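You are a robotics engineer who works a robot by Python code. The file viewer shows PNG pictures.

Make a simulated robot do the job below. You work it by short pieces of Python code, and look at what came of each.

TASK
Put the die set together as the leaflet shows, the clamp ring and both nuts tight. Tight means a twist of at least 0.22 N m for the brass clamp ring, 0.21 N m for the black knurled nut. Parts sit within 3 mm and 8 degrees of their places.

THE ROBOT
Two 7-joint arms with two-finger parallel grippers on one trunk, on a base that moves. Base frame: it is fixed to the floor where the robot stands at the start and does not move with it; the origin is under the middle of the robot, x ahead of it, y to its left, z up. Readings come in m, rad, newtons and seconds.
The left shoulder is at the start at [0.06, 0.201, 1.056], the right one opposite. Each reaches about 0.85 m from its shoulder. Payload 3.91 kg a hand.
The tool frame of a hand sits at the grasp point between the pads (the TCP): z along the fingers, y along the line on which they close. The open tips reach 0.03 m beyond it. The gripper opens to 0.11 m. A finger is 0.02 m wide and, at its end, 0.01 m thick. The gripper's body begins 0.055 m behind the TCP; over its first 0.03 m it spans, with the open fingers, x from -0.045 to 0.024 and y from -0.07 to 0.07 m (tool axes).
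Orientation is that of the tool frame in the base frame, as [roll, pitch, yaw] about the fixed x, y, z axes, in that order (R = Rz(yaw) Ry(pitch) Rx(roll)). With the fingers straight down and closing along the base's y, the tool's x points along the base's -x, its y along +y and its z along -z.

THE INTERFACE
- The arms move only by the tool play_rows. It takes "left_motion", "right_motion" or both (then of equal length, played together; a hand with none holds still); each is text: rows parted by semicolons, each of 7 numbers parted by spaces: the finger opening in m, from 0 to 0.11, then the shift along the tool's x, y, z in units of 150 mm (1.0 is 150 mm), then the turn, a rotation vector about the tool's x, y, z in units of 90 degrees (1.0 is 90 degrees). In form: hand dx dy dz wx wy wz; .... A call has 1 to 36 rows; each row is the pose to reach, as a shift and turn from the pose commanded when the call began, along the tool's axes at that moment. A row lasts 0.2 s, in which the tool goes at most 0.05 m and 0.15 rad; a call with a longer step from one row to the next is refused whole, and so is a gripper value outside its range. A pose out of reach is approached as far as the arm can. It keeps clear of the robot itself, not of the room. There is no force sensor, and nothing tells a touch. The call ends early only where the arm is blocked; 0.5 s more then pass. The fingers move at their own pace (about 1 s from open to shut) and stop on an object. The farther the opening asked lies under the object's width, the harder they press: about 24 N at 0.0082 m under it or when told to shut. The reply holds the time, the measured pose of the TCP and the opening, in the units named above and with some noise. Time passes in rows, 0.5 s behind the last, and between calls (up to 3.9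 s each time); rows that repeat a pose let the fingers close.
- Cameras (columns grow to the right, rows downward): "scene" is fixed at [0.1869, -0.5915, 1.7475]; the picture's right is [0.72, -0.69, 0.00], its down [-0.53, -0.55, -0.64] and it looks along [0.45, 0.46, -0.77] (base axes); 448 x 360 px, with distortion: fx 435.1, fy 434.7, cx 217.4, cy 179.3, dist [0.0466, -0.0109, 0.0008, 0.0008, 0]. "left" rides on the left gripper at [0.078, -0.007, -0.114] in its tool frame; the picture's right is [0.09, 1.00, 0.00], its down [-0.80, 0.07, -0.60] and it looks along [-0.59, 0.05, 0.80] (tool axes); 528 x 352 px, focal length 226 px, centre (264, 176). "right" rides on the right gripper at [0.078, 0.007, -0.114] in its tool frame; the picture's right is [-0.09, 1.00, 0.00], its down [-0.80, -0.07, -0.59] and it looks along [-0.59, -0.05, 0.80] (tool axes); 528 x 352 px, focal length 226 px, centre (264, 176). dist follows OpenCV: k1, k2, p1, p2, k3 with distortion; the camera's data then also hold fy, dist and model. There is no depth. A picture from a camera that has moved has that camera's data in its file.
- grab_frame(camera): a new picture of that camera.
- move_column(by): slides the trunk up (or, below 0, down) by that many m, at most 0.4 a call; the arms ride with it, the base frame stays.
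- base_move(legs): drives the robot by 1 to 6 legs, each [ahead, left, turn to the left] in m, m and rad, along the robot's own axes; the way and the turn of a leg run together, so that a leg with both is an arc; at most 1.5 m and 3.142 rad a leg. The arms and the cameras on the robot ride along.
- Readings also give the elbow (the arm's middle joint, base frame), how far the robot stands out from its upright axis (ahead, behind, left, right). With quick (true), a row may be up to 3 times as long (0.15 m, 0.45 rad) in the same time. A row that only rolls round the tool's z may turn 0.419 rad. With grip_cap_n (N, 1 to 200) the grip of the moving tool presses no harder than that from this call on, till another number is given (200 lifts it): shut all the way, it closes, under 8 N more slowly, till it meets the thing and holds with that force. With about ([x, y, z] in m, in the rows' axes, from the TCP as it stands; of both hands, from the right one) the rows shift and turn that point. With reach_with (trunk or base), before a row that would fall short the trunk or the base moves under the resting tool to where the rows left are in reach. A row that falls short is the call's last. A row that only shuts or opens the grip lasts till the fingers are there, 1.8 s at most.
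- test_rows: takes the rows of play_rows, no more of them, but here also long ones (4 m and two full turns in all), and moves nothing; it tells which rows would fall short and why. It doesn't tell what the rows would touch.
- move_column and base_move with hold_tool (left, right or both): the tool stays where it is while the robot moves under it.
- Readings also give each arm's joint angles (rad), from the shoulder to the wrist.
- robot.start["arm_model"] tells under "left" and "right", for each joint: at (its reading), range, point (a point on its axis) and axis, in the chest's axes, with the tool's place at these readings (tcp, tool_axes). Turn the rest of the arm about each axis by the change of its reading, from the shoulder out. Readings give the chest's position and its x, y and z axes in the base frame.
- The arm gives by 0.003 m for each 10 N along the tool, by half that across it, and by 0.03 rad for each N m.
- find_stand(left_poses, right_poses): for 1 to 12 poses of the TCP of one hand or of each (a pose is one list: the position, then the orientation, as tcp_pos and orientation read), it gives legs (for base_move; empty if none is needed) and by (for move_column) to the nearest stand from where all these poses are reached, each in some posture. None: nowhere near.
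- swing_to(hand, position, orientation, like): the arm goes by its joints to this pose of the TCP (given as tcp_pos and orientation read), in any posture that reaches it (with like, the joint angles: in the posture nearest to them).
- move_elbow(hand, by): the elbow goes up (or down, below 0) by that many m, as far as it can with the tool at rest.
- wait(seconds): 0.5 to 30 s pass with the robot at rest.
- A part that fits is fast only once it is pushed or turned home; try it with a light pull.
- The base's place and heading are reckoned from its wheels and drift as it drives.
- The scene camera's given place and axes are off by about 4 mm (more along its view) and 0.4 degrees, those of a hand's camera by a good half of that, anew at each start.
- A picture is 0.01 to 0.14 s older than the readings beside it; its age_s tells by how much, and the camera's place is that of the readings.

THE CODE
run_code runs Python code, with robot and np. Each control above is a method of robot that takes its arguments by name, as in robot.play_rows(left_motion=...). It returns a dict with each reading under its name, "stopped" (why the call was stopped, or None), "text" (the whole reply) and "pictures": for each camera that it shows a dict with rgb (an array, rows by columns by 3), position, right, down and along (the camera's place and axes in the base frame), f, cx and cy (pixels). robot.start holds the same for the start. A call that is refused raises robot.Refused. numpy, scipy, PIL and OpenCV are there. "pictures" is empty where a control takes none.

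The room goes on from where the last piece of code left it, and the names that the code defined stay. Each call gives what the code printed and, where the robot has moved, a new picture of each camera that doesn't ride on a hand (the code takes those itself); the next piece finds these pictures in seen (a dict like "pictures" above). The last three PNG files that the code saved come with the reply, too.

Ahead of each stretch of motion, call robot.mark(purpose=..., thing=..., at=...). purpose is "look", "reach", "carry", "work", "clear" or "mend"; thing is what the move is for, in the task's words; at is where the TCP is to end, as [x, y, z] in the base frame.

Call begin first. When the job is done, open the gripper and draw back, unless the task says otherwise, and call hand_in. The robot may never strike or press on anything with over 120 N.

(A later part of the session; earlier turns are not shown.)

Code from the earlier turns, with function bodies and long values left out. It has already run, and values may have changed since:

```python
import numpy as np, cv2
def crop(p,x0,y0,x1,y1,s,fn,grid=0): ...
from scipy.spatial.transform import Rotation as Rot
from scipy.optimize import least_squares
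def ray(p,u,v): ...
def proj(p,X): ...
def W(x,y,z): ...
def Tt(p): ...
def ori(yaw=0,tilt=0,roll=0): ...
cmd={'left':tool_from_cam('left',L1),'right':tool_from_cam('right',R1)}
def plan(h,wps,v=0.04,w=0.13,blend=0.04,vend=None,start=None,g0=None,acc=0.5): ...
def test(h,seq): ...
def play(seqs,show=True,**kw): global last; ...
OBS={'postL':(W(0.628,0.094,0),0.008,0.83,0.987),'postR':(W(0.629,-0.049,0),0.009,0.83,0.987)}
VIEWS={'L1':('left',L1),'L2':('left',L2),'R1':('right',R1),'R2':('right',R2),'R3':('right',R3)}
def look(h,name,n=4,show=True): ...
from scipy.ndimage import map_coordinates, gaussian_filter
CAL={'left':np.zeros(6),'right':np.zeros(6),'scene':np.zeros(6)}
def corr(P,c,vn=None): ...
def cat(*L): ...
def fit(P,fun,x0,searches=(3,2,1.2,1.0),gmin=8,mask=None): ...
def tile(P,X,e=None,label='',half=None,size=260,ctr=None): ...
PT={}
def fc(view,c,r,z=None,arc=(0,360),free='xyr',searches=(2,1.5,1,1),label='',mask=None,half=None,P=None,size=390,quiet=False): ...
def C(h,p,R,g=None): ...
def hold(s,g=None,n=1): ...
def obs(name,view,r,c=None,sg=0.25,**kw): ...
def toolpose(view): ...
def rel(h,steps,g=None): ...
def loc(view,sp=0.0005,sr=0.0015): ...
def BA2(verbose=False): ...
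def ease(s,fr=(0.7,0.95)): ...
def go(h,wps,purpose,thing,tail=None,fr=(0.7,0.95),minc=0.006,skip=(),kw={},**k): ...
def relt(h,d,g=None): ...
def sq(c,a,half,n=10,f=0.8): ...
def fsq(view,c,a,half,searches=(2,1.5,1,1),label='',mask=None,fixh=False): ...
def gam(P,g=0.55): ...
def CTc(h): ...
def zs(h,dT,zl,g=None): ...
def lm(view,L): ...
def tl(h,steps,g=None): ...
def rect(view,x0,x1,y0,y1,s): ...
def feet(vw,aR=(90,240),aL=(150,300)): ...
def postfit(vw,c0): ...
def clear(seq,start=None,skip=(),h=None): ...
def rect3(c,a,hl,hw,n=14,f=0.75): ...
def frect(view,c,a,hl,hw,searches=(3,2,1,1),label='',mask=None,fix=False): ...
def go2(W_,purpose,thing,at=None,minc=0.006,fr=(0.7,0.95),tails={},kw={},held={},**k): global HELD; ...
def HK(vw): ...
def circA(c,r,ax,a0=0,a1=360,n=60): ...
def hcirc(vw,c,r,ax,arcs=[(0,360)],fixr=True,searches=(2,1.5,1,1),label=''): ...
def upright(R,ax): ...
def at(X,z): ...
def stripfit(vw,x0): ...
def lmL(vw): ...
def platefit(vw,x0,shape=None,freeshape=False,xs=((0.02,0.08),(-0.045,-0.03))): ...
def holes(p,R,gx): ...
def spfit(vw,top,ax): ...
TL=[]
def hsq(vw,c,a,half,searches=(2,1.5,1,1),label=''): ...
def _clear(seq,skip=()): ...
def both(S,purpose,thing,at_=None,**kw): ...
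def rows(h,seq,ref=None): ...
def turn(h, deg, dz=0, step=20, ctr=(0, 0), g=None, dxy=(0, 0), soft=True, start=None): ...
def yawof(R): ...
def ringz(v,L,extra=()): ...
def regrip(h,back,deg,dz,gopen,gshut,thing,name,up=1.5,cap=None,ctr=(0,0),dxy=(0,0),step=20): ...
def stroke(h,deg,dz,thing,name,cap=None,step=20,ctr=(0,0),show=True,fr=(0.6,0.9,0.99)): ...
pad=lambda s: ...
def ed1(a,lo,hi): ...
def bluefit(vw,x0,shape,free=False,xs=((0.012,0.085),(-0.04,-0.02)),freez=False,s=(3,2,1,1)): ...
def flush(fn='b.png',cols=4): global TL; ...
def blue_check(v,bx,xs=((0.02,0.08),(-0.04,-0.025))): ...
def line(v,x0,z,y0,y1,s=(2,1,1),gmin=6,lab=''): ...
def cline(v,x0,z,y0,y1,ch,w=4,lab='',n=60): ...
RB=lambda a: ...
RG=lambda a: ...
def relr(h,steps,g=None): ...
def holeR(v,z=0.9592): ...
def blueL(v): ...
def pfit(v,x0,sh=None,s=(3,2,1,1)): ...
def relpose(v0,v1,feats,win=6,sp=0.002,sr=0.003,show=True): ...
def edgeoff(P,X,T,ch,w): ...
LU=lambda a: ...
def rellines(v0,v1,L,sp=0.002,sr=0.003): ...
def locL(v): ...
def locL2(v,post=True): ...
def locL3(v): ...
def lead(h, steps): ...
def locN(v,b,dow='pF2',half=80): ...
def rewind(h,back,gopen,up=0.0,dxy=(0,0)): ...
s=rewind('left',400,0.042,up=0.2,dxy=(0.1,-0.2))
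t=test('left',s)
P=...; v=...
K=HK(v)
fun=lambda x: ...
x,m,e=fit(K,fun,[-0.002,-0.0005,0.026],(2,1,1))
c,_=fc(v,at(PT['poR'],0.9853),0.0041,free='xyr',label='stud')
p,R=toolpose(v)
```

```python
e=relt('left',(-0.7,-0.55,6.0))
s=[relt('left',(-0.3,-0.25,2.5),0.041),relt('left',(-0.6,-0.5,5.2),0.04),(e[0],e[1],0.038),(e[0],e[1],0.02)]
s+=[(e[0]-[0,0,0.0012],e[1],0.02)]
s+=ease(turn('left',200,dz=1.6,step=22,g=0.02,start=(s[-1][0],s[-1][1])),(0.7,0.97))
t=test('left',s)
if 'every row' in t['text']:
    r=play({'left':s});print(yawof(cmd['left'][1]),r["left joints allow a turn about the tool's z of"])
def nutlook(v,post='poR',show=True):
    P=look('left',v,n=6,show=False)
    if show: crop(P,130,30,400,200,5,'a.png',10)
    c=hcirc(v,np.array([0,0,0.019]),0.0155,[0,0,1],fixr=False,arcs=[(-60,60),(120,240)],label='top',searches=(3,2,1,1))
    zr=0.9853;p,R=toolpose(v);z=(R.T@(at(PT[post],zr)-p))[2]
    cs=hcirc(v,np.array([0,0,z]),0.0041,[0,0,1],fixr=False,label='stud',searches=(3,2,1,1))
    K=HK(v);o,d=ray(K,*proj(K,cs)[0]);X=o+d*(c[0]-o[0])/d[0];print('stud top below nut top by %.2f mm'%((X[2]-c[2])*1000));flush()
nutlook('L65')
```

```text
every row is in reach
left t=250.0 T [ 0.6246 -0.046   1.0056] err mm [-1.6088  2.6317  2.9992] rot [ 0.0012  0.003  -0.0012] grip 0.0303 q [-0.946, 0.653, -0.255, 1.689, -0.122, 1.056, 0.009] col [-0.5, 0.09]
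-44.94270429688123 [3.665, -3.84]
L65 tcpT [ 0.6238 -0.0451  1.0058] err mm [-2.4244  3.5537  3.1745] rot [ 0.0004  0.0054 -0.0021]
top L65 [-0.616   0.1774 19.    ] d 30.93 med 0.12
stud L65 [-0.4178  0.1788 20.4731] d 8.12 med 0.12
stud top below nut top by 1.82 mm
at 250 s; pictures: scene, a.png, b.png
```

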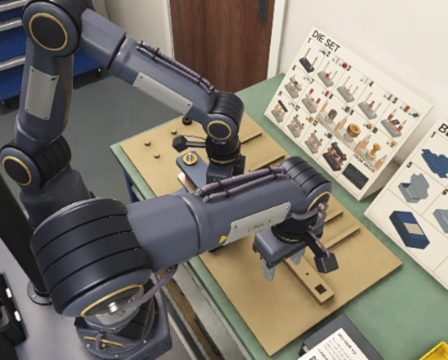

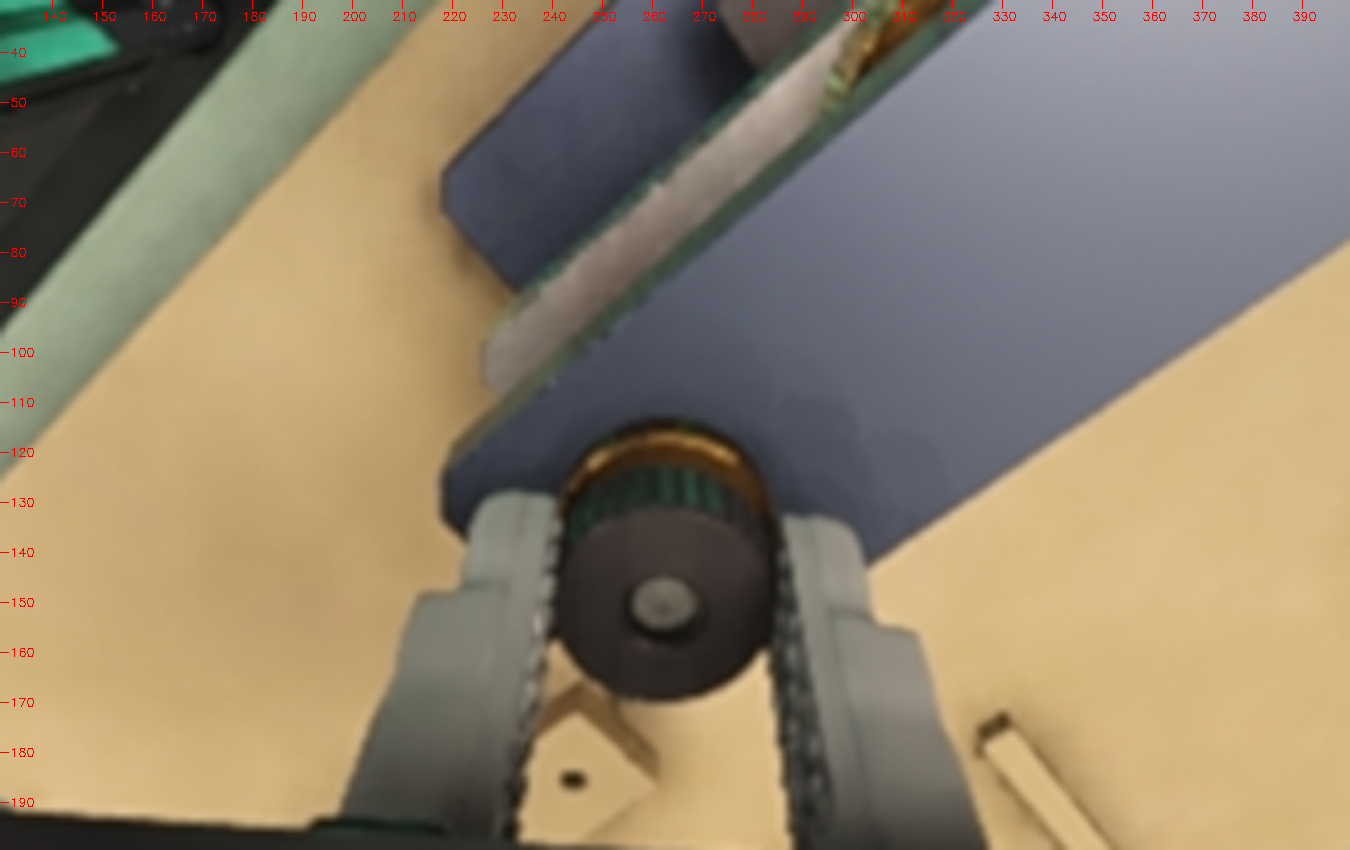

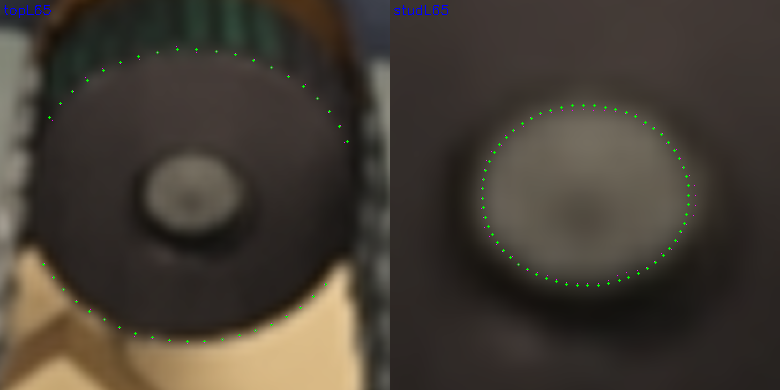

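```python
r=stroke('left',200,0.4,'black knurled nut','L66',step=22,fr=(0.7,0.97),show=False);nutlook('L66')
```

```text
every row is in reach
left t=252.8 T [ 0.625  -0.0465  1.0057] err mm [-1.2025  2.0979  3.4992] rot [-0.0004  0.001  -0.0015] grip 0.0303 q [-0.298, 0.747, 0.674, 1.689, -0.702, 1.241, -3.016] col [-0.5, 0.09]
yaw 115.0573693879047 [0.175, -6.283]
L66 tcpT [ 0.6251 -0.0463  1.004 ] err mm [-1.146   2.2685  1.7713] rot [ 0.0018 -0.0001 -0.0015]
age 0.11
L66 tcpT [ 0.6251 -0.0463  1.004 ] err mm [-1.146   2.2685  1.7713] rot [ 0.0018 -0.0001 -0.0015]
top L66 [-1.2533  0.1021 19.    ] d 30.91 med 0.10
stud L66 [ 0.101   0.1578 18.675 ] d 8.49 med 0.10
stud top below nut top by 2.01 mm
at 253 s; pictures: scene, a.png, b.png
```

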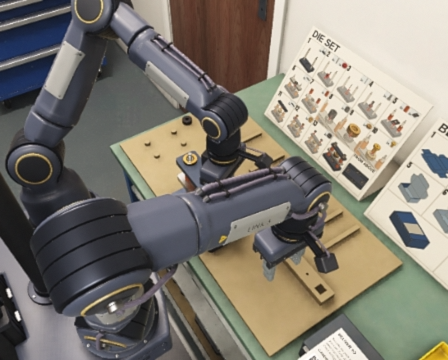

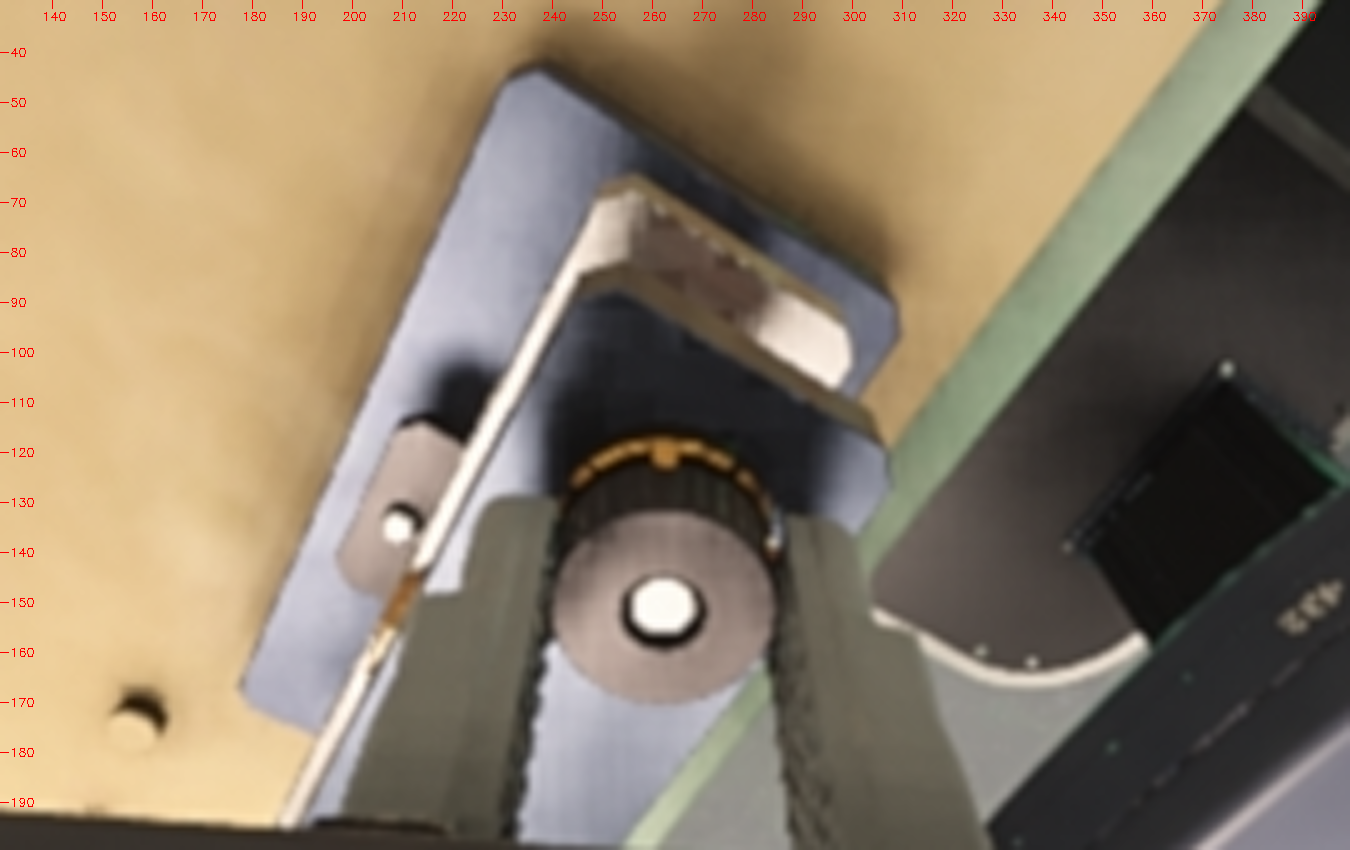

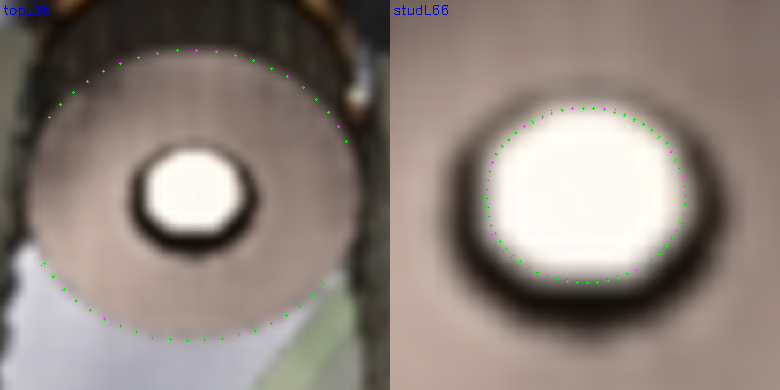

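```python
def nstroke(name,post,back=400,deg=400,dz=1.7,up=1.6,dxy=(0,0),step=22.5,cap=None):
    h='left';s=rewind(h,back,0.041,up=up,dxy=dxy);s+=hold(s,0.02,1)
    s2=ease(turn(h,deg,dz=dz,step=step,g=0.02,start=(s[-1][0],s[-1][1])),(0.7,0.97))
    t=test(h,s+s2)
    if 'every row' not in t['text']: return
    robot.mark(purpose='work',thing='black knurled nut',at=s2[-1][0].tolist())
    if len(s)+len(s2)<=36: r=play({h:s+s2})
    else:
        r=play({h:s},show=False)
        if r['stopped']: return
        print('grip',r['left_gripper_width']);r=play({h:s2})
    print('yaw',yawof(cmd[h][1]),r["left joints allow a turn about the tool's z of"]);nutlook(name,post)
nstroke('L67','poR',up=2.0,dz=2.0)
```

```text
every row is in reach
grip 0.0304
left t=262.5 T [ 0.6249 -0.0466  1.0039] err mm [-1.3804  1.9625  1.6992] rot [-0.0032 -0.0025 -0.0005] grip 0.0303 q [-0.284, 0.75, 0.691, 1.695, -0.714, 1.239, -3.007] col [-0.5, 0.09]
yaw 115.0573693879047 [0.175, -6.283]
L67 tcpT [ 0.6244 -0.0464  1.0048] err mm [-1.884   2.2194  2.57  ] rot [-0.0026 -0.0003 -0.0007]
top L67 [-1.2311  0.0865 19.    ] d 30.81 med 0.12
stud L67 [-1.1343  0.1796 19.4701] d 8.69 med 0.11
stud top below nut top by 0.64 mm
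at 262 s; pictures: scene, a.png, b.png
```

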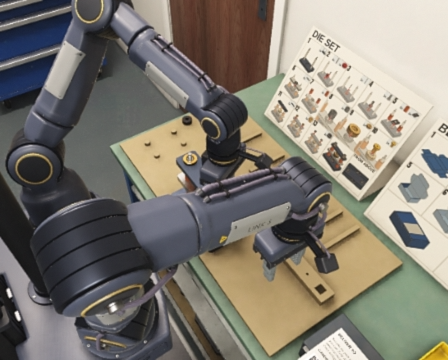

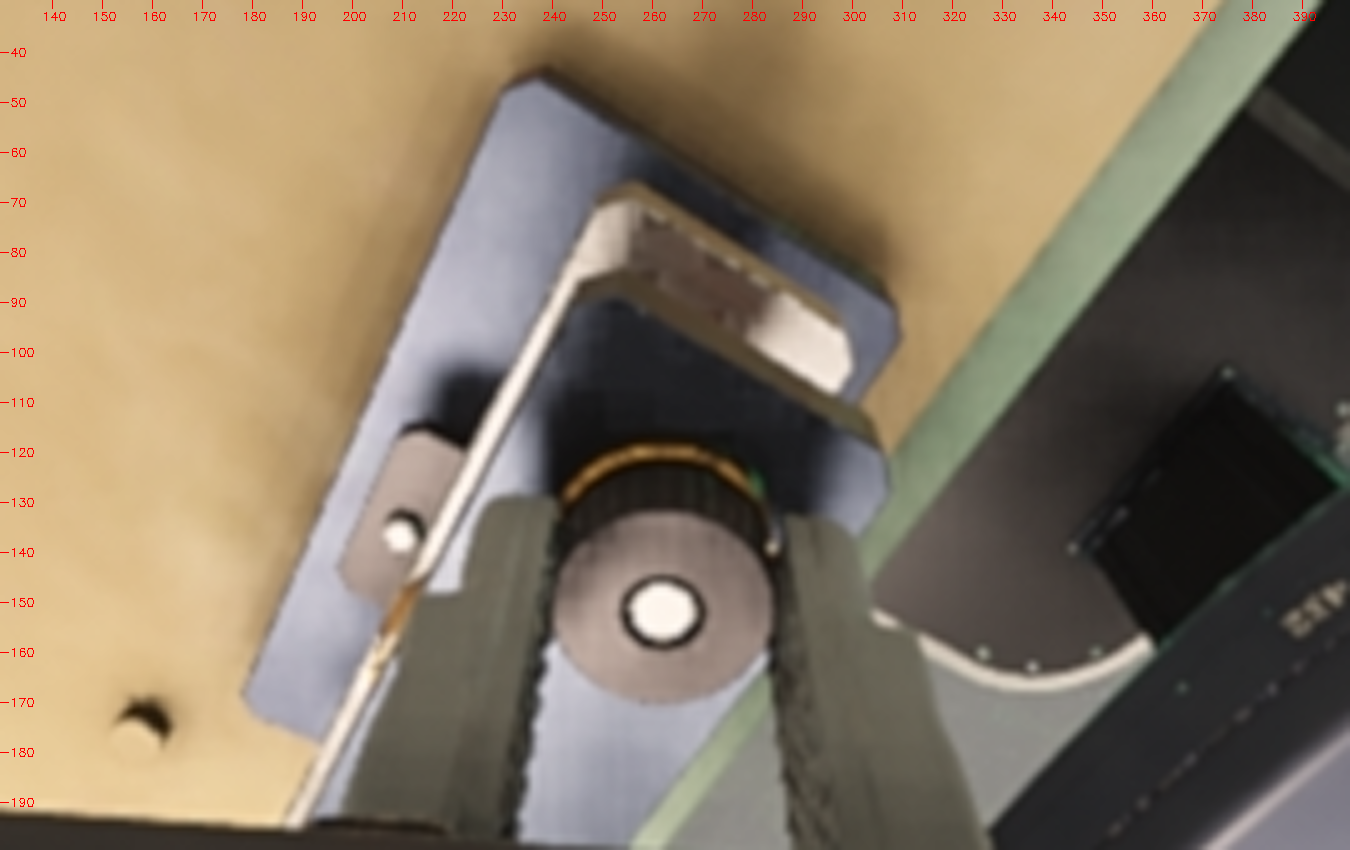

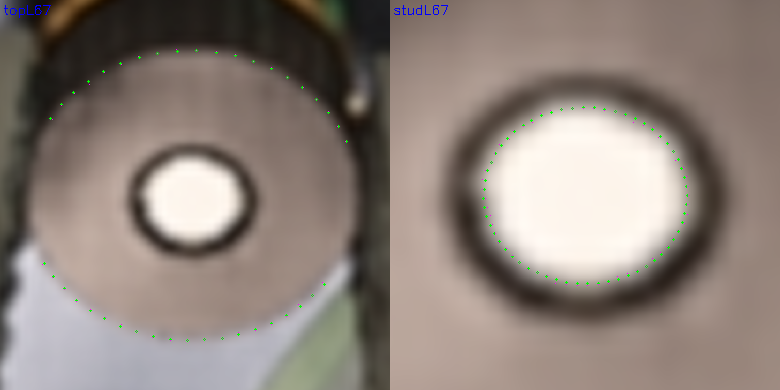

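```python
nstroke('L68','poR',up=1.1,dz=2.0)
```

```text
every row is in reach
grip 0.03
left t=272.5 T [ 0.6256 -0.0454  1.0026] err mm [-0.6024  3.2292  1.2992] rot [-0.0013  0.0006  0.0015] grip 0.03 q [-0.293, 0.749, 0.677, 1.695, -0.707, 1.237, -3.009] col [-0.5, 0.09]
yaw 115.0573693879047 [0.175, -6.283]
L68 tcpT [ 0.6242 -0.0469  1.0034] err mm [-2.0618  1.691   2.0548] rot [0.0011 0.0005 0.0001]
top L68 [-0.1908  0.0778 19.    ] d 30.69 med 0.14
stud L68 [-0.0291  0.1371 18.0615] d 8.61 med 0.12
stud top below nut top by -0.66 mm
at 272 s; pictures: scene, a.png, b.png
```

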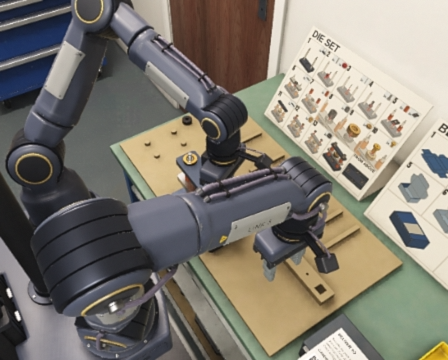

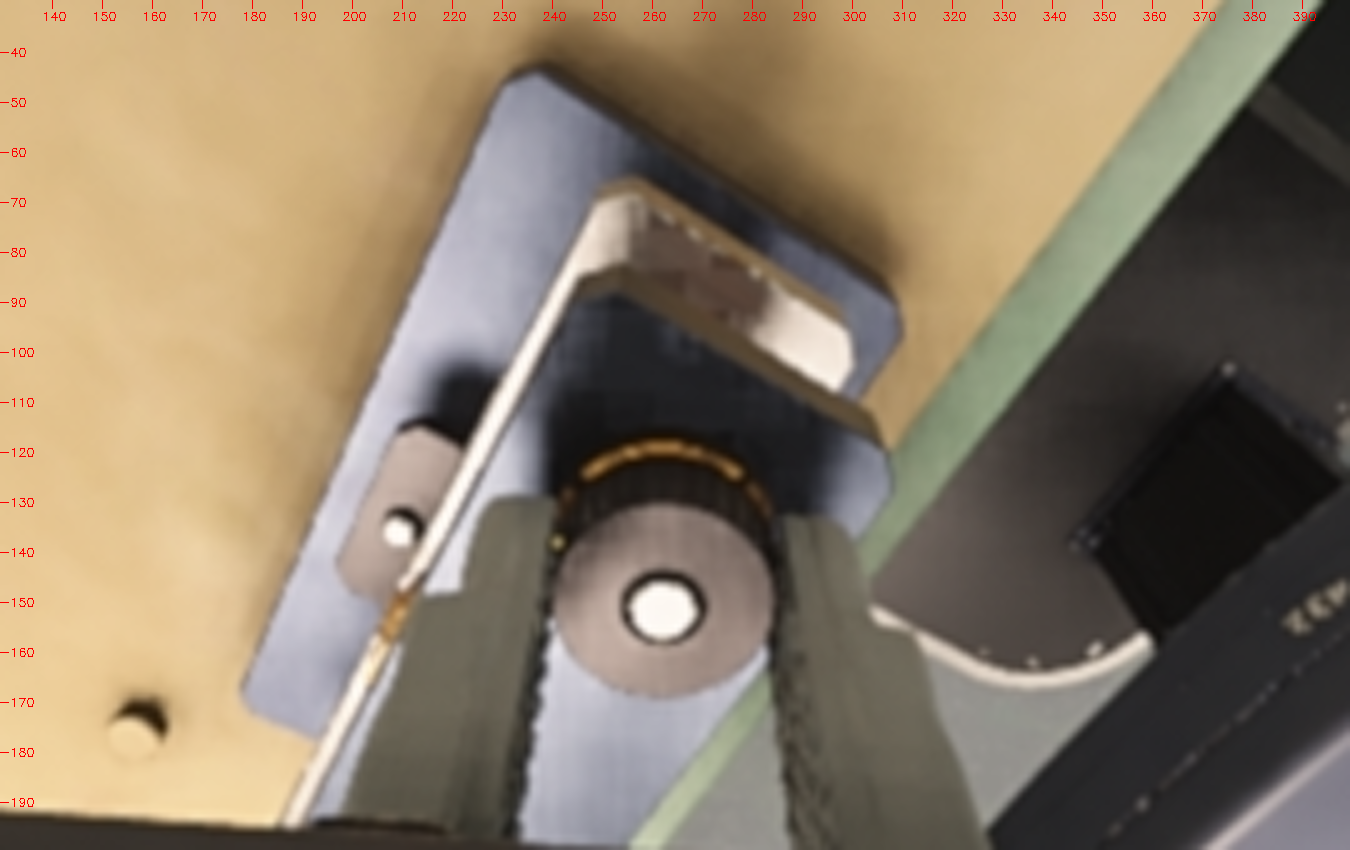

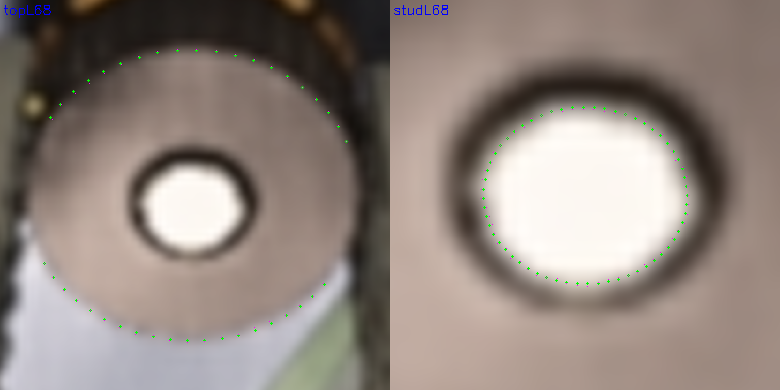

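```python
nstroke('L69','poR',up=0.3,dz=1.7)
```

```text
every row is in reach
grip 0.03
left t=282.4 T [ 0.6251 -0.0457  1.0019] err mm [-1.1547  2.9211  1.9992] rot [-0.005   0.0013  0.0045] grip 0.0304 q [-0.293, 0.749, 0.67, 1.7, -0.705, 1.227, -3.009] col [-0.5, 0.09]
yaw 115.0573693879047 [0.175, -6.283]
L69 tcpT [ 0.6238 -0.0449  1.002 ] err mm [-2.4227  3.7255  2.0696] rot [-0.0033  0.0035  0.0075]
top L69 [-0.1914  0.2248 19.    ] d 30.94 med 0.12
stud L69 [ 0.2555  0.2479 16.6698] d 8.48 med 0.13
stud top below nut top by -1.57 mm
at 282 s; pictures: scene, a.png, b.png
```

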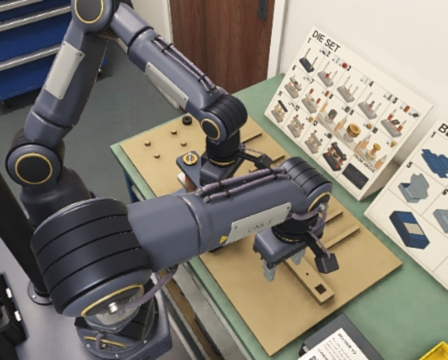

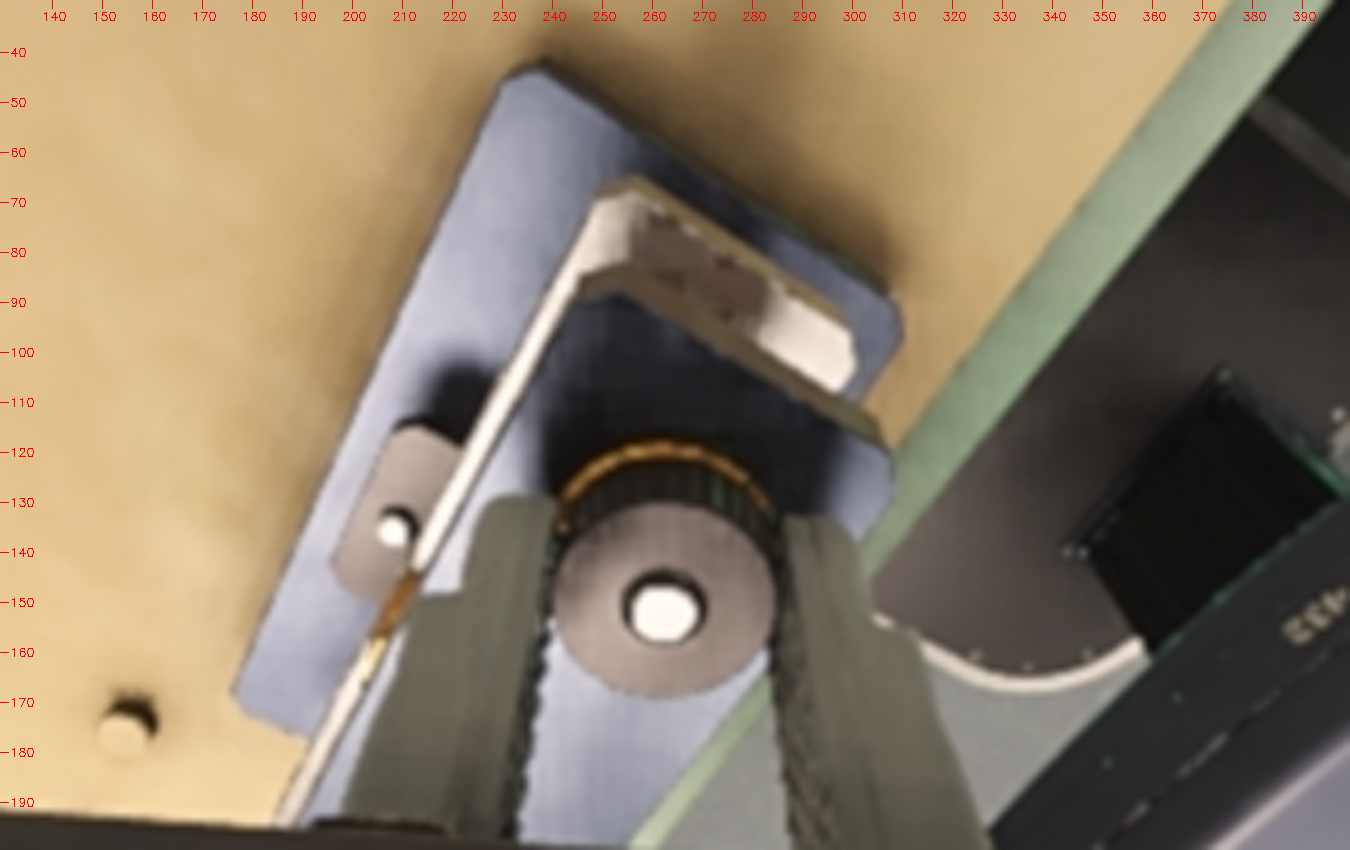

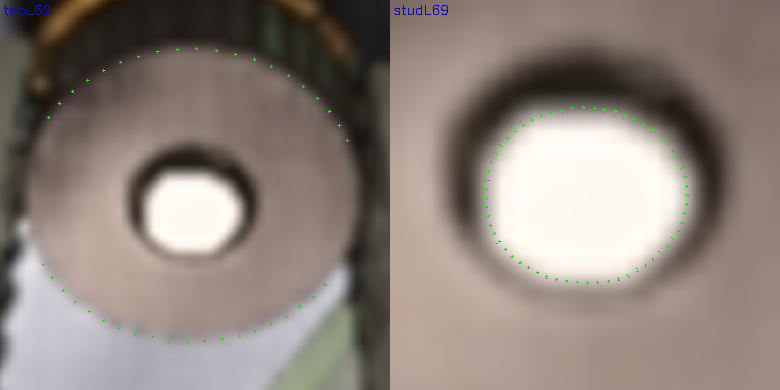

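```python
def relrot(v0,v1,mask=None):
    # rotation of the hand between two pictures from far, fixed features (dense alignment on the board plane)
    P0=corr(VIEWS[v0][1],CAL[VIEWS[v0][0]],None);g0=gaussian_filter(np.sqrt(np.clip(P0['rgb'].mean(2),0,255)),1.0);g1=gaussian_filter(np.sqrt(np.clip(VIEWS[v1][1]['rgb'].mean(2),0,255)),1.0)
    gy,gx=np.gradient(g0);G=np.hypot(gx,gy);vv,uu=np.mgrid[0:352,0:528];m=(G>0.12)&(vv>6)&(vv<186)&(uu>6)&(uu<521)&((uu<170)|(uu>345))
    if mask is not None: m&=mask(uu,vv)
    u,v_=uu[m],vv[m];d=((u-P0['cx'])/P0['f'])[:,None]*P0['right']+((v_-P0['cy'])/P0['f'])[:,None]*P0['down']+P0['along']
    X=P0['position']+d*((0.815-P0['position'][2])/d[:,2])[:,None];c=VIEWS[v0][1]['cmd'][0];a0=g0[m]
    def res(x):
        Y=(X-c)@Rot.from_rotvec(-x[:3]).as_matrix().T+c-x[3:];w=proj(P0,Y);a1=map_coordinates(g1,[w[:,1],w[:,0]],order=1,mode='nearest');A=np.c_[a1,np.ones_like(a1)]
        return np.r_[(A@np.linalg.lstsq(A,a0,rcond=None)[0]-a0)/0.1/6,x[3:]/0.0003,x[:2]/0.003]
    o=least_squares(res,np.zeros(6),x_scale=1e-3,diff_step=None,loss='soft_l1');print(v0,'->',v1,'rot mrad',Tt(o.x[:3])*1000,'shift',Tt(o.x[3:])*1000,m.sum());return o.x
robot.mark(purpose='work',thing='black knurled nut',at=cmd['left'][0].tolist())
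s=rel('left',[(0,0,0.6)],0.041);s+=hold(s)
r=play({'left':s});nutlook('L70','poR',show=False)
for a,b in [('L67','L68'),('L68','L69'),('L69','L70'),('L68','L70')]: relrot(a,b)
a=VIEWS['L69'][1]['rgb'];b=VIEWS['L70'][1]['rgb']
crop({'rgb':np.dstack([a.mean(2),b.mean(2),b.mean(2)])},0,0,528,210,3,'a.png',20)
```

```text
left t=283.4 T [ 0.6253 -0.0457  1.0023] err mm [-0.9396  2.8601  1.7992] rot [-0.0032  0.0021  0.0045] grip 0.041 q [-0.293, 0.749, 0.672, 1.696, -0.703, 1.23, -3.009] col [-0.5, 0.09]
L70 tcpT [ 0.6241 -0.0449  1.0024] err mm [-2.1447  3.7041  1.8589] rot [-0.0025  0.0043  0.0068]
top L70 [-0.1645  0.3143 19.    ] d 30.85 med 0.13
stud L70 [ 0.042   0.3968 17.0591] d 8.47 med 0.10
stud top below nut top by -1.59 mm
L67 -> L68 rot mrad [ 0.7576 -0.692   1.187 ] shift [-0.8218  0.7012 -1.0387] 12207
L68 -> L69 rot mrad [-3.7302 -5.6164 10.9533] shift [-1.4999  0.2001 -1.6786] 11953
L69 -> L70 rot mrad [ 0.1439  3.1631 -7.7941] shift [ 0.5742 -0.0997  0.3256] 12077
L68 -> L70 rot mrad [-3.9617 -2.6167  3.1696] shift [-0.9164  0.1465 -1.2909] 11953
at 283 s; pictures: scene, b.png, a.png
```

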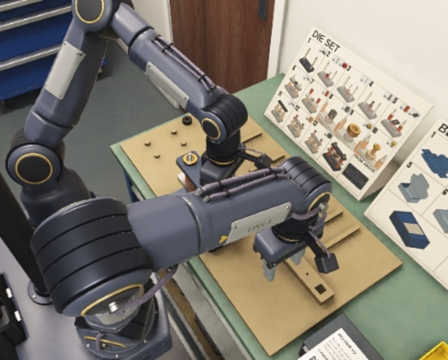

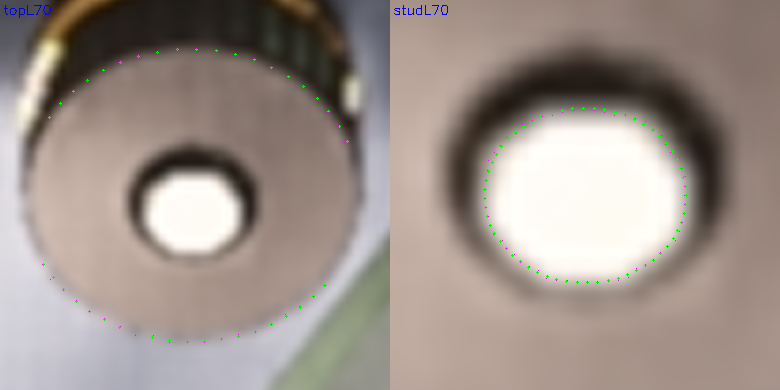

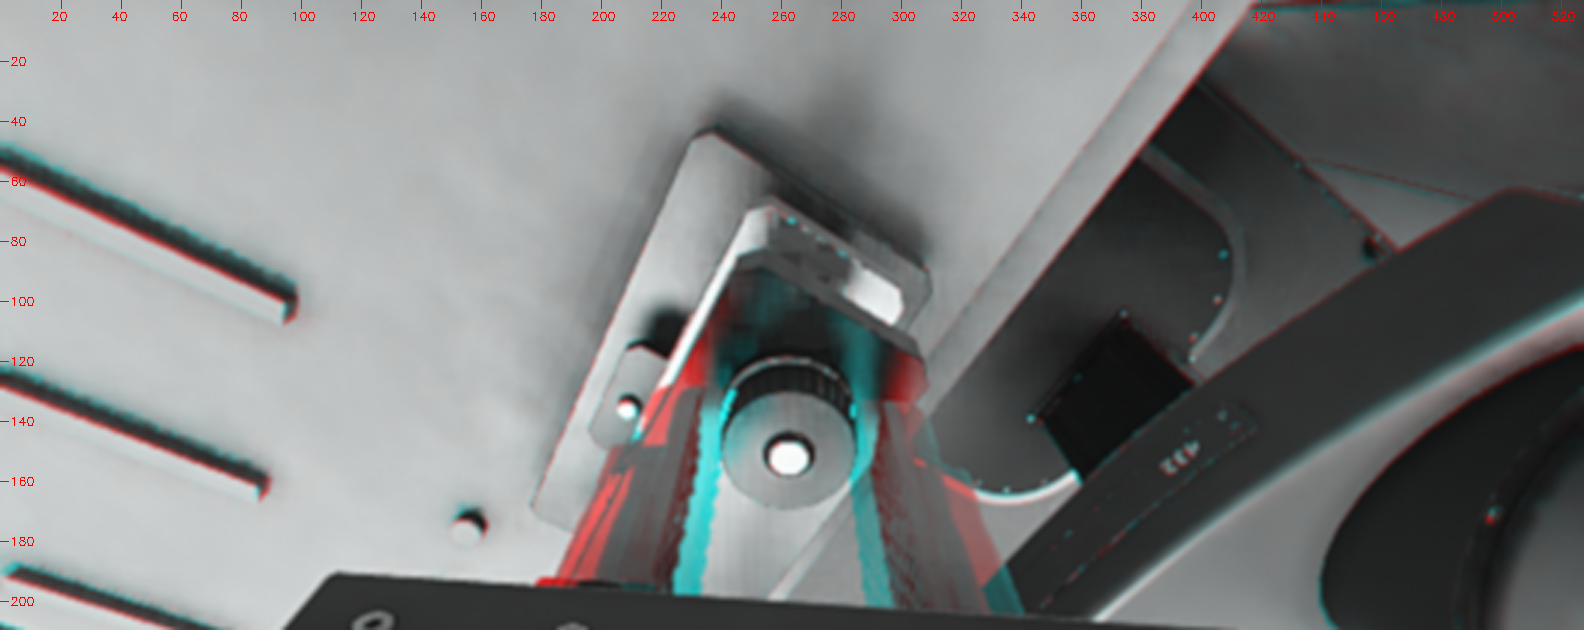

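```python
s=turn('left',-400,dz=0.3,step=23.5,g=0.041);s+=hold(s,0.02,1)
s+=ease(turn('left',200,dz=1.0,step=22.5,g=0.02,start=(s[-1][0],s[-1][1])),(0.7,0.97));print(len(s))
t=test('left',s)
if 'every row' in t['text']:
    r=play({'left':s});print('yaw',yawof(cmd['left'][1]));nutlook('L71','poR')
```

```text
32
every row is in reach
left t=290.8 T [ 0.6246 -0.0451  1.0006] err mm [-1.6779  3.5346  1.3992] rot [-0.0038  0.001   0.0118] grip 0.0305 q [-0.934, 0.658, -0.241, 1.7, -0.133, 1.035, 0.03] col [-0.5, 0.09]
yaw -44.94270429688121
L71 tcpT [ 0.626  -0.0459  1.0001] err mm [-0.2723  2.7143  0.921 ] rot [-0.0024 -0.0014  0.0104]
top L71 [ 0.0044 -0.0324 19.    ] d 31.28 med 0.17
stud L71 [ 0.5936  0.1465 14.8161] d 8.23 med 0.11
stud top below nut top by -3.19 mm
at 291 s; pictures: scene, a.png, b.png
```

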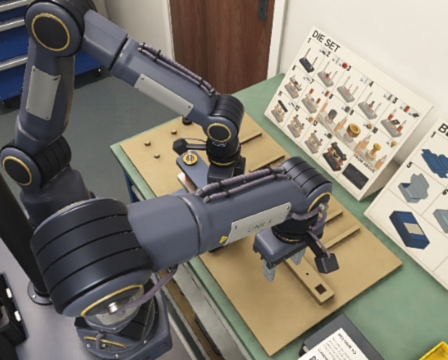

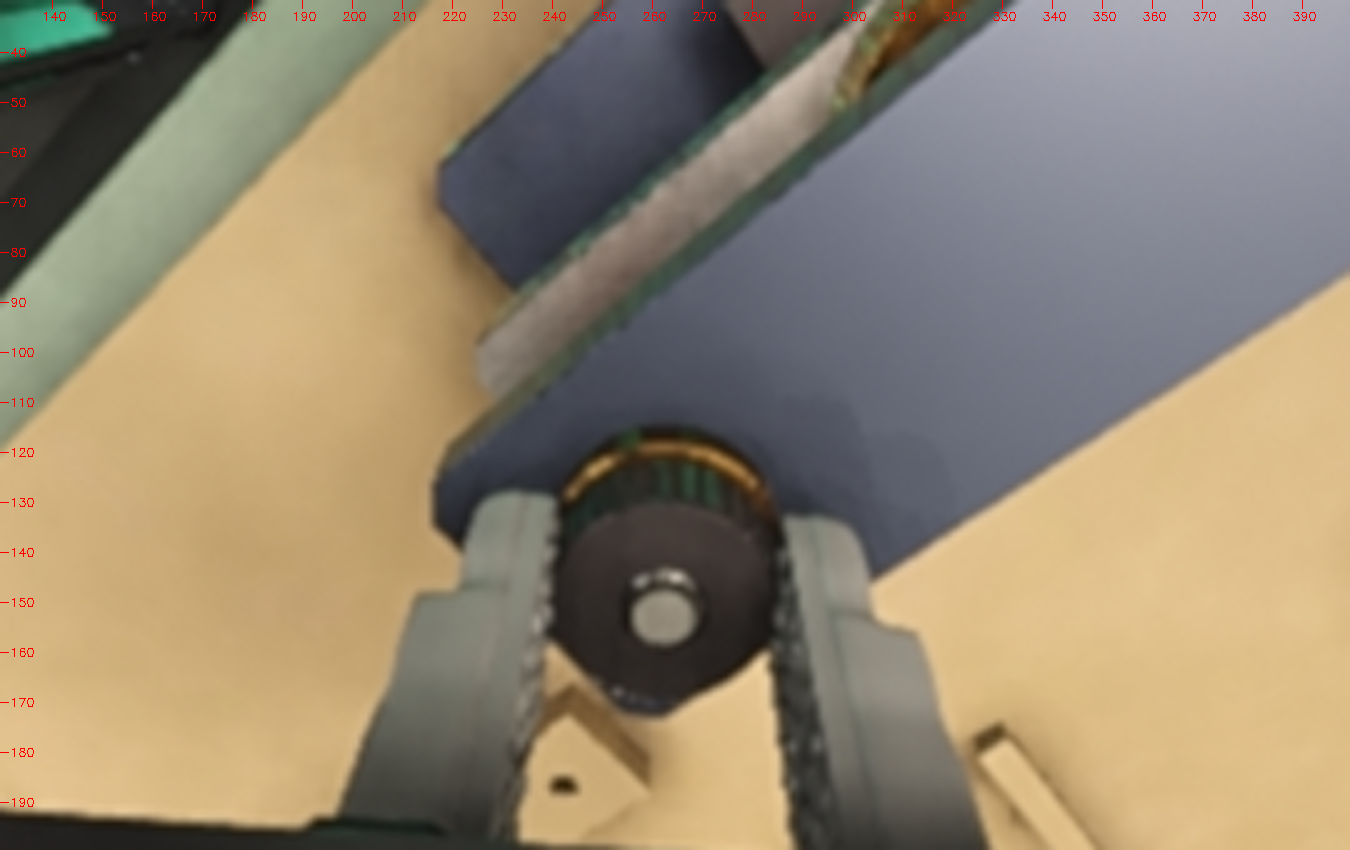

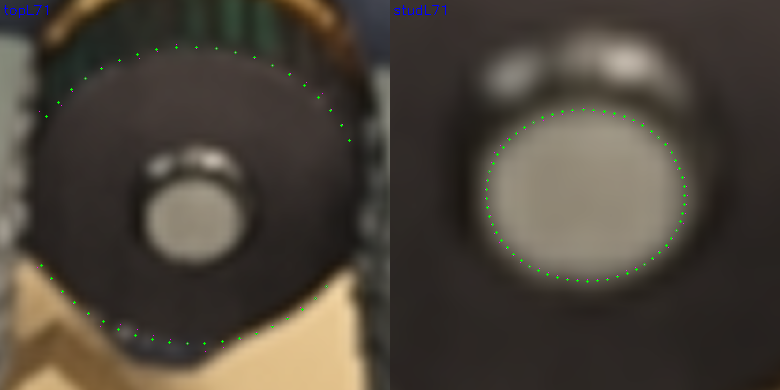

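```python
robot.mark(purpose='clear',thing='black knurled nut',at=cmd['left'][0].tolist())
s=rel('left',[(0,0,0.3)],0.05);s+=hold(s)
r=play({'left':s});nutlook('L72','poR',show=False)
for a,b in [('L71','L72'),('L65','L71'),('L65','L72')]: relrot(a,b)
a=VIEWS['L71'][1]['rgb'];b=VIEWS['L72'][1]['rgb']
crop({'rgb':np.dstack([a.mean(2),b.mean(2),b.mean(2)])},0,0,528,210,3,'a.png',20)
```

```text
left t=291.7 T [ 0.6238 -0.0452  0.9999] err mm [-2.4639  3.3858  0.3992] rot [-0.0016  0.0016  0.0008] grip 0.0504 q [-0.934, 0.656, -0.239, 1.7, -0.134, 1.037, 0.021] col [-0.5, 0.09]
L72 tcpT [ 0.6246 -0.0456  1.0003] err mm [-1.6701  2.9733  0.8263] rot [-0.0024  0.0018 -0.0006]
top L72 [-0.2988  0.4863 19.    ] d 31.16 med 0.34
stud L72 [ 0.1661  0.4399 15.0269] d 8.34 med 0.10
stud top below nut top by -3.19 mm
L71 -> L72 rot mrad [  2.1222   7.2711 -20.0864] shift [0.5112 0.2172 1.5814] 13930
L65 -> L71 rot mrad [-6.132  -9.659  19.2948] shift [-1.1144 -0.3785 -6.68  ] 13873
L65 -> L72 rot mrad [-5.4715 -7.2925 -0.4578] shift [-1.717  -0.2918 -5.7964] 13873
at 292 s; pictures: scene, b.png, a.png
```

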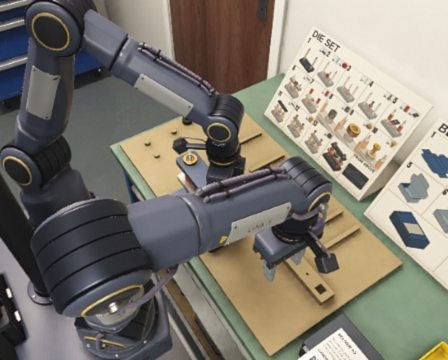

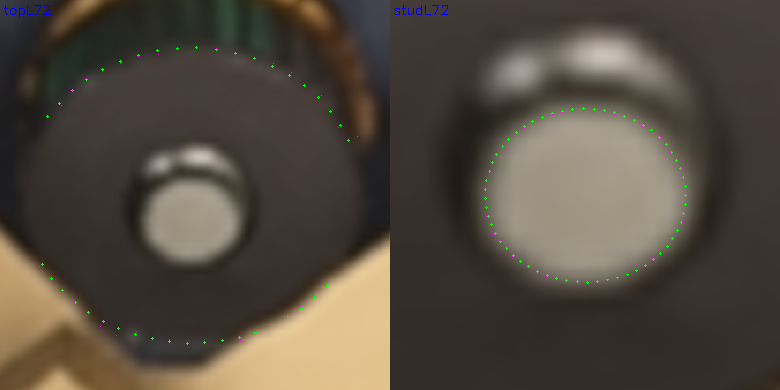

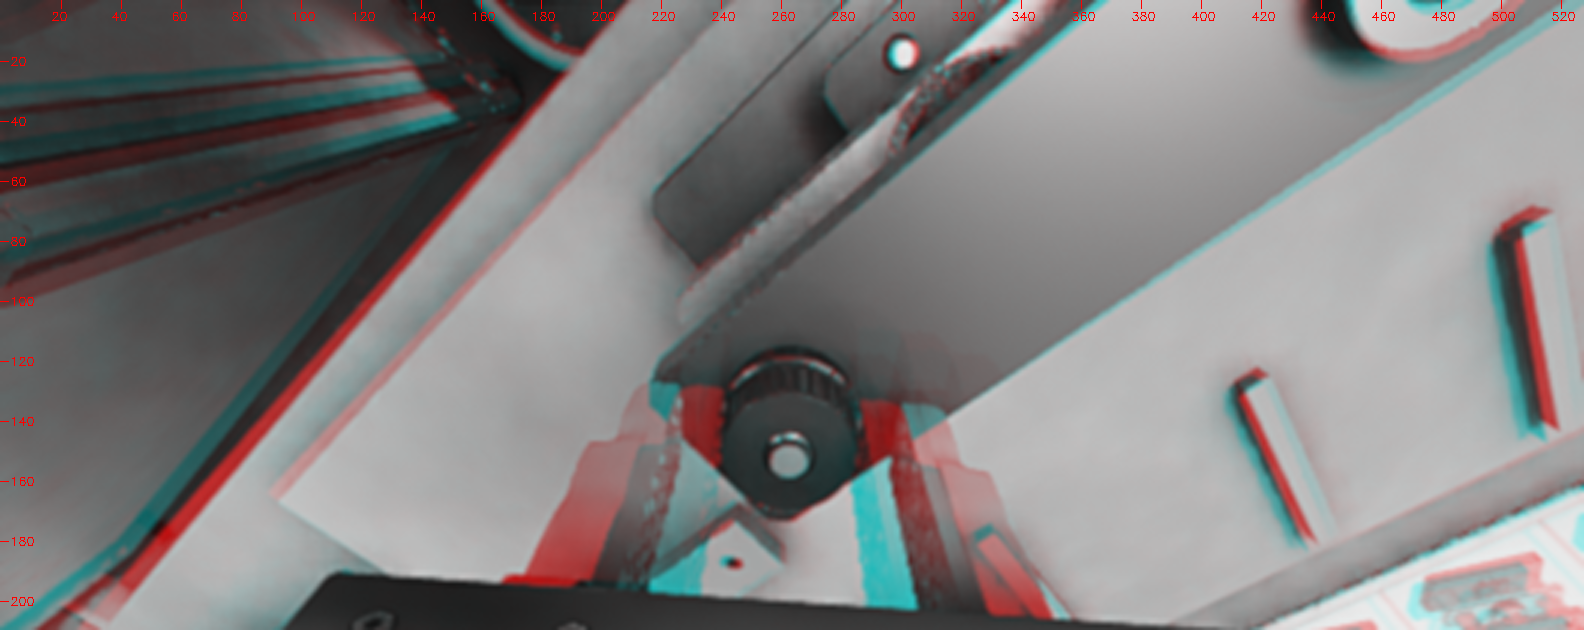

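```python
OBS['nutR']=(at(PT['poR'],0),0.016,0.967,0.9825)
pL=cmd['left'][0]
wL=[(at(pL,1.04),C('left',None,ori(-38))[1],0.05),C('left',W(0.735,0.27,1.02),ori(20),0.05),C('left',at(PT['nut1'],0.93),ori(42),0.05),C('left',at(PT['nut1'],0.848),ori(50),0.05)]
sL=ease(plan('left',wL,blend=0.05,vend=0.34,w=0.147));HELD=0;print(len(sL),clear(sL[1:]))
for b in sL: print(Tt(b[0]).round(3),round(yawof(b[1])))
assert clear(sL[1:])[0]>0.006
r=both({'left':sL},'reach','black knurled nut')
P=look('left','L73',n=8,show=False);crop(P,0,0,528,230,3,'a.png',20)
p,R=toolpose('L73');c=R.T@(PT['nut1']-p);print(c*1000)
c=hcirc('L73',c,0.0153,[0,0,1],fixr=False,label='top',searches=(4,3,2,1,1));hcirc('L73',c,0.0058,[0,0,1],fixr=False,label='hole')
hcirc('L73',c+[0,0,0.0135],0.016,[0,0,1],arcs=[(-60,60)],label='foot');flush()
```

```text
18 (0.0211, 'studR', 'f2', 1)
[ 0.626 -0.049  1.019] -41
[ 0.635 -0.023  1.038] -33
[0.648 0.014 1.036] -26
[0.661 0.052 1.033] -19
[0.674 0.089 1.031] -13
[0.688 0.127 1.028] -6
[0.701 0.165 1.026] 1
[0.714 0.202 1.023] 8
[0.727 0.24  1.021] 15
[0.739 0.276 1.01 ] 22
[0.748 0.305 0.984] 29
[0.757 0.333 0.957] 35
[0.764 0.358 0.927] 42
[0.765 0.363 0.888] 46
[0.766 0.363 0.861] 49
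[0.766 0.363 0.851] 50
[0.766 0.363 0.848] 50
[0.766 0.363 0.847] 50
every row is in reach
left t=296.2 T [0.7644 0.3651 0.8489] err mm [-1.1449  2.0672  1.7   ] rot [-0.0033  0.0051 -0.0011] grip 0.0504 q [-0.101, 0.85, -0.644, 1.504, 0.194, 0.787, 0.41] col [-0.5, 0.09]
L73 tcpT [0.7643 0.3644 0.847 ] err mm [-1.2485  1.3526 -0.2265] rot [0.     0.0033 0.0009]
[-1.0877  1.2033 20.3771]
top L73 [ 0.4188  0.5967 20.3771] d 29.79 med 0.20
hole L73 [ 0.9298  1.076  20.3771] d 10.92 med 0.19
foot L73 [ 0.1542  0.4898 33.8771] d 32.00 med 0.11
at 296 s; pictures: scene, a.png, b.png
```

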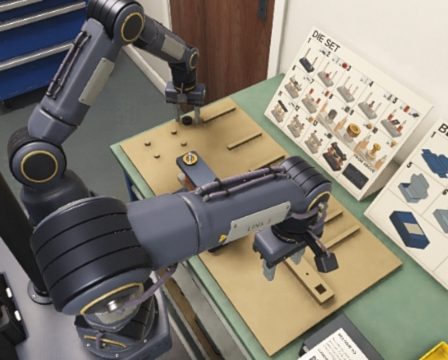

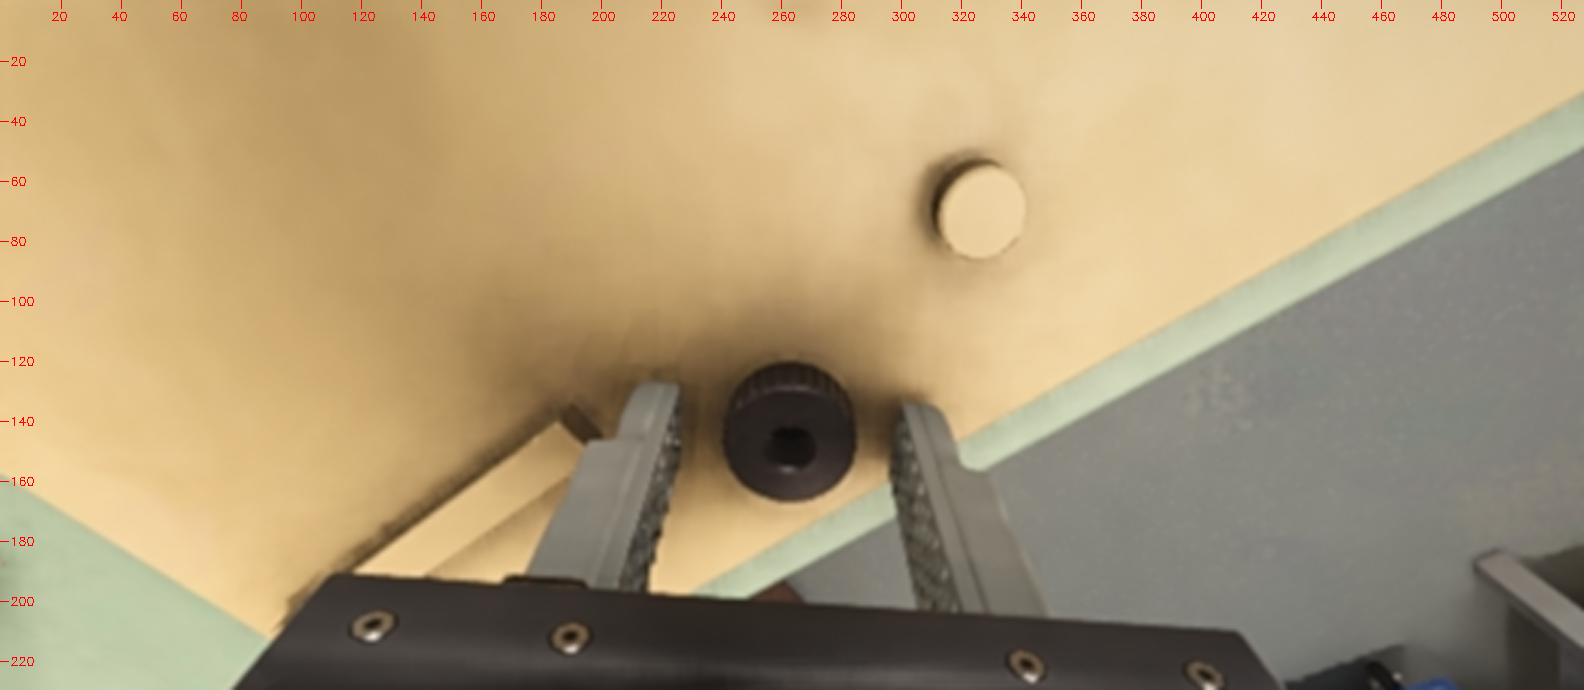

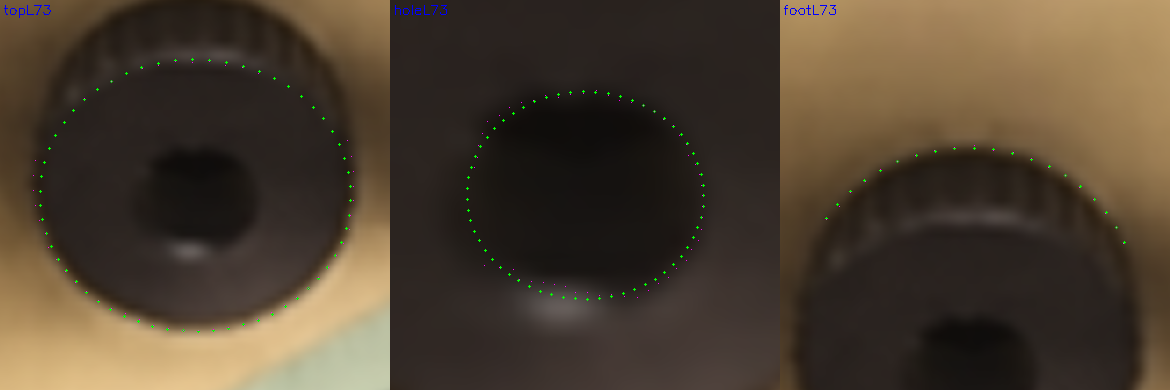

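```python
e=relt('left',(0.1,0.5,2.6))
sL=[relt('left',(0.05,0.3,1.5),0.046),(e[0],e[1],0.041),(e[0],e[1],0.038),(e[0],e[1],0.02)]
robot.mark(purpose='reach',thing='black knurled nut',at=e[0].tolist())
r=play({'left':sL})
P=look('left','L74',n=8,show=False)
c=hcirc('L74',np.array([0,0,0.019]),0.0155,[0,0,1],fixr=False,arcs=[(-60,60),(120,240)],label='top')
hcirc('L74',c+[0,0,0.0135],0.016,[0,0,1],arcs=[(-60,60)],label='foot');flush()
pL=cmd['left'][0]
wL=[(at(pL,0.90),C('left',None,ori(58))[1],None),C('left',W(0.70,0.235,1.04),ori(105)),C('left',at(PT['poL'],1.05),ori(143)),C('left',at(PT['poL'],1.0215),ori(150))]
sL=ease(plan('left',wL,blend=0.04,vend=0.25,w=0.147));HELD=0.032;print(len(sL),clear(sL[1:]));t=test('left',sL)
for b in sL: print(Tt(b[0]).round(3),round(yawof(b[1])))
```

```text
left t=297.4 T [0.763  0.3649 0.845 ] err mm [-2.0968  1.6557  0.4004] rot [-0.0065 -0.0002 -0.0011] grip 0.03 q [-0.091, 0.85, -0.637, 1.51, 0.199, 0.775, 0.4] col [-0.5, 0.09]
L74 tcpT [0.7636 0.3658 0.8448] err mm [-1.4224  2.5226  0.1756] rot [-0.0077 -0.0011  0.0004]
top L74 [-0.4578  0.117  19.    ] d 29.94 med 0.12
foot L74 [-0.3773  0.1613 32.5   ] d 32.00 med 0.12
17 (0.0104, 'studL', 'f2', 15)
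every row is in reach
[0.765 0.363 0.863] 53
[0.763 0.359 0.9  ] 59
[0.753 0.339 0.926] 67
[0.742 0.317 0.95 ] 75
[0.732 0.294 0.973] 83
[0.721 0.272 0.996] 91
[0.71 0.25 1.02] 99
[0.698 0.227 1.038] 106
[0.683 0.199 1.042] 114
[0.667 0.17  1.044] 122
[0.651 0.142 1.046] 130
[0.636 0.113 1.048] 138
[0.627 0.098 1.042] 144
[0.626 0.096 1.029] 148
[0.626 0.096 1.023] 149
[0.626 0.096 1.021] 150
[0.626 0.096 1.021] 150
at 297 s; pictures: scene, b.png
```

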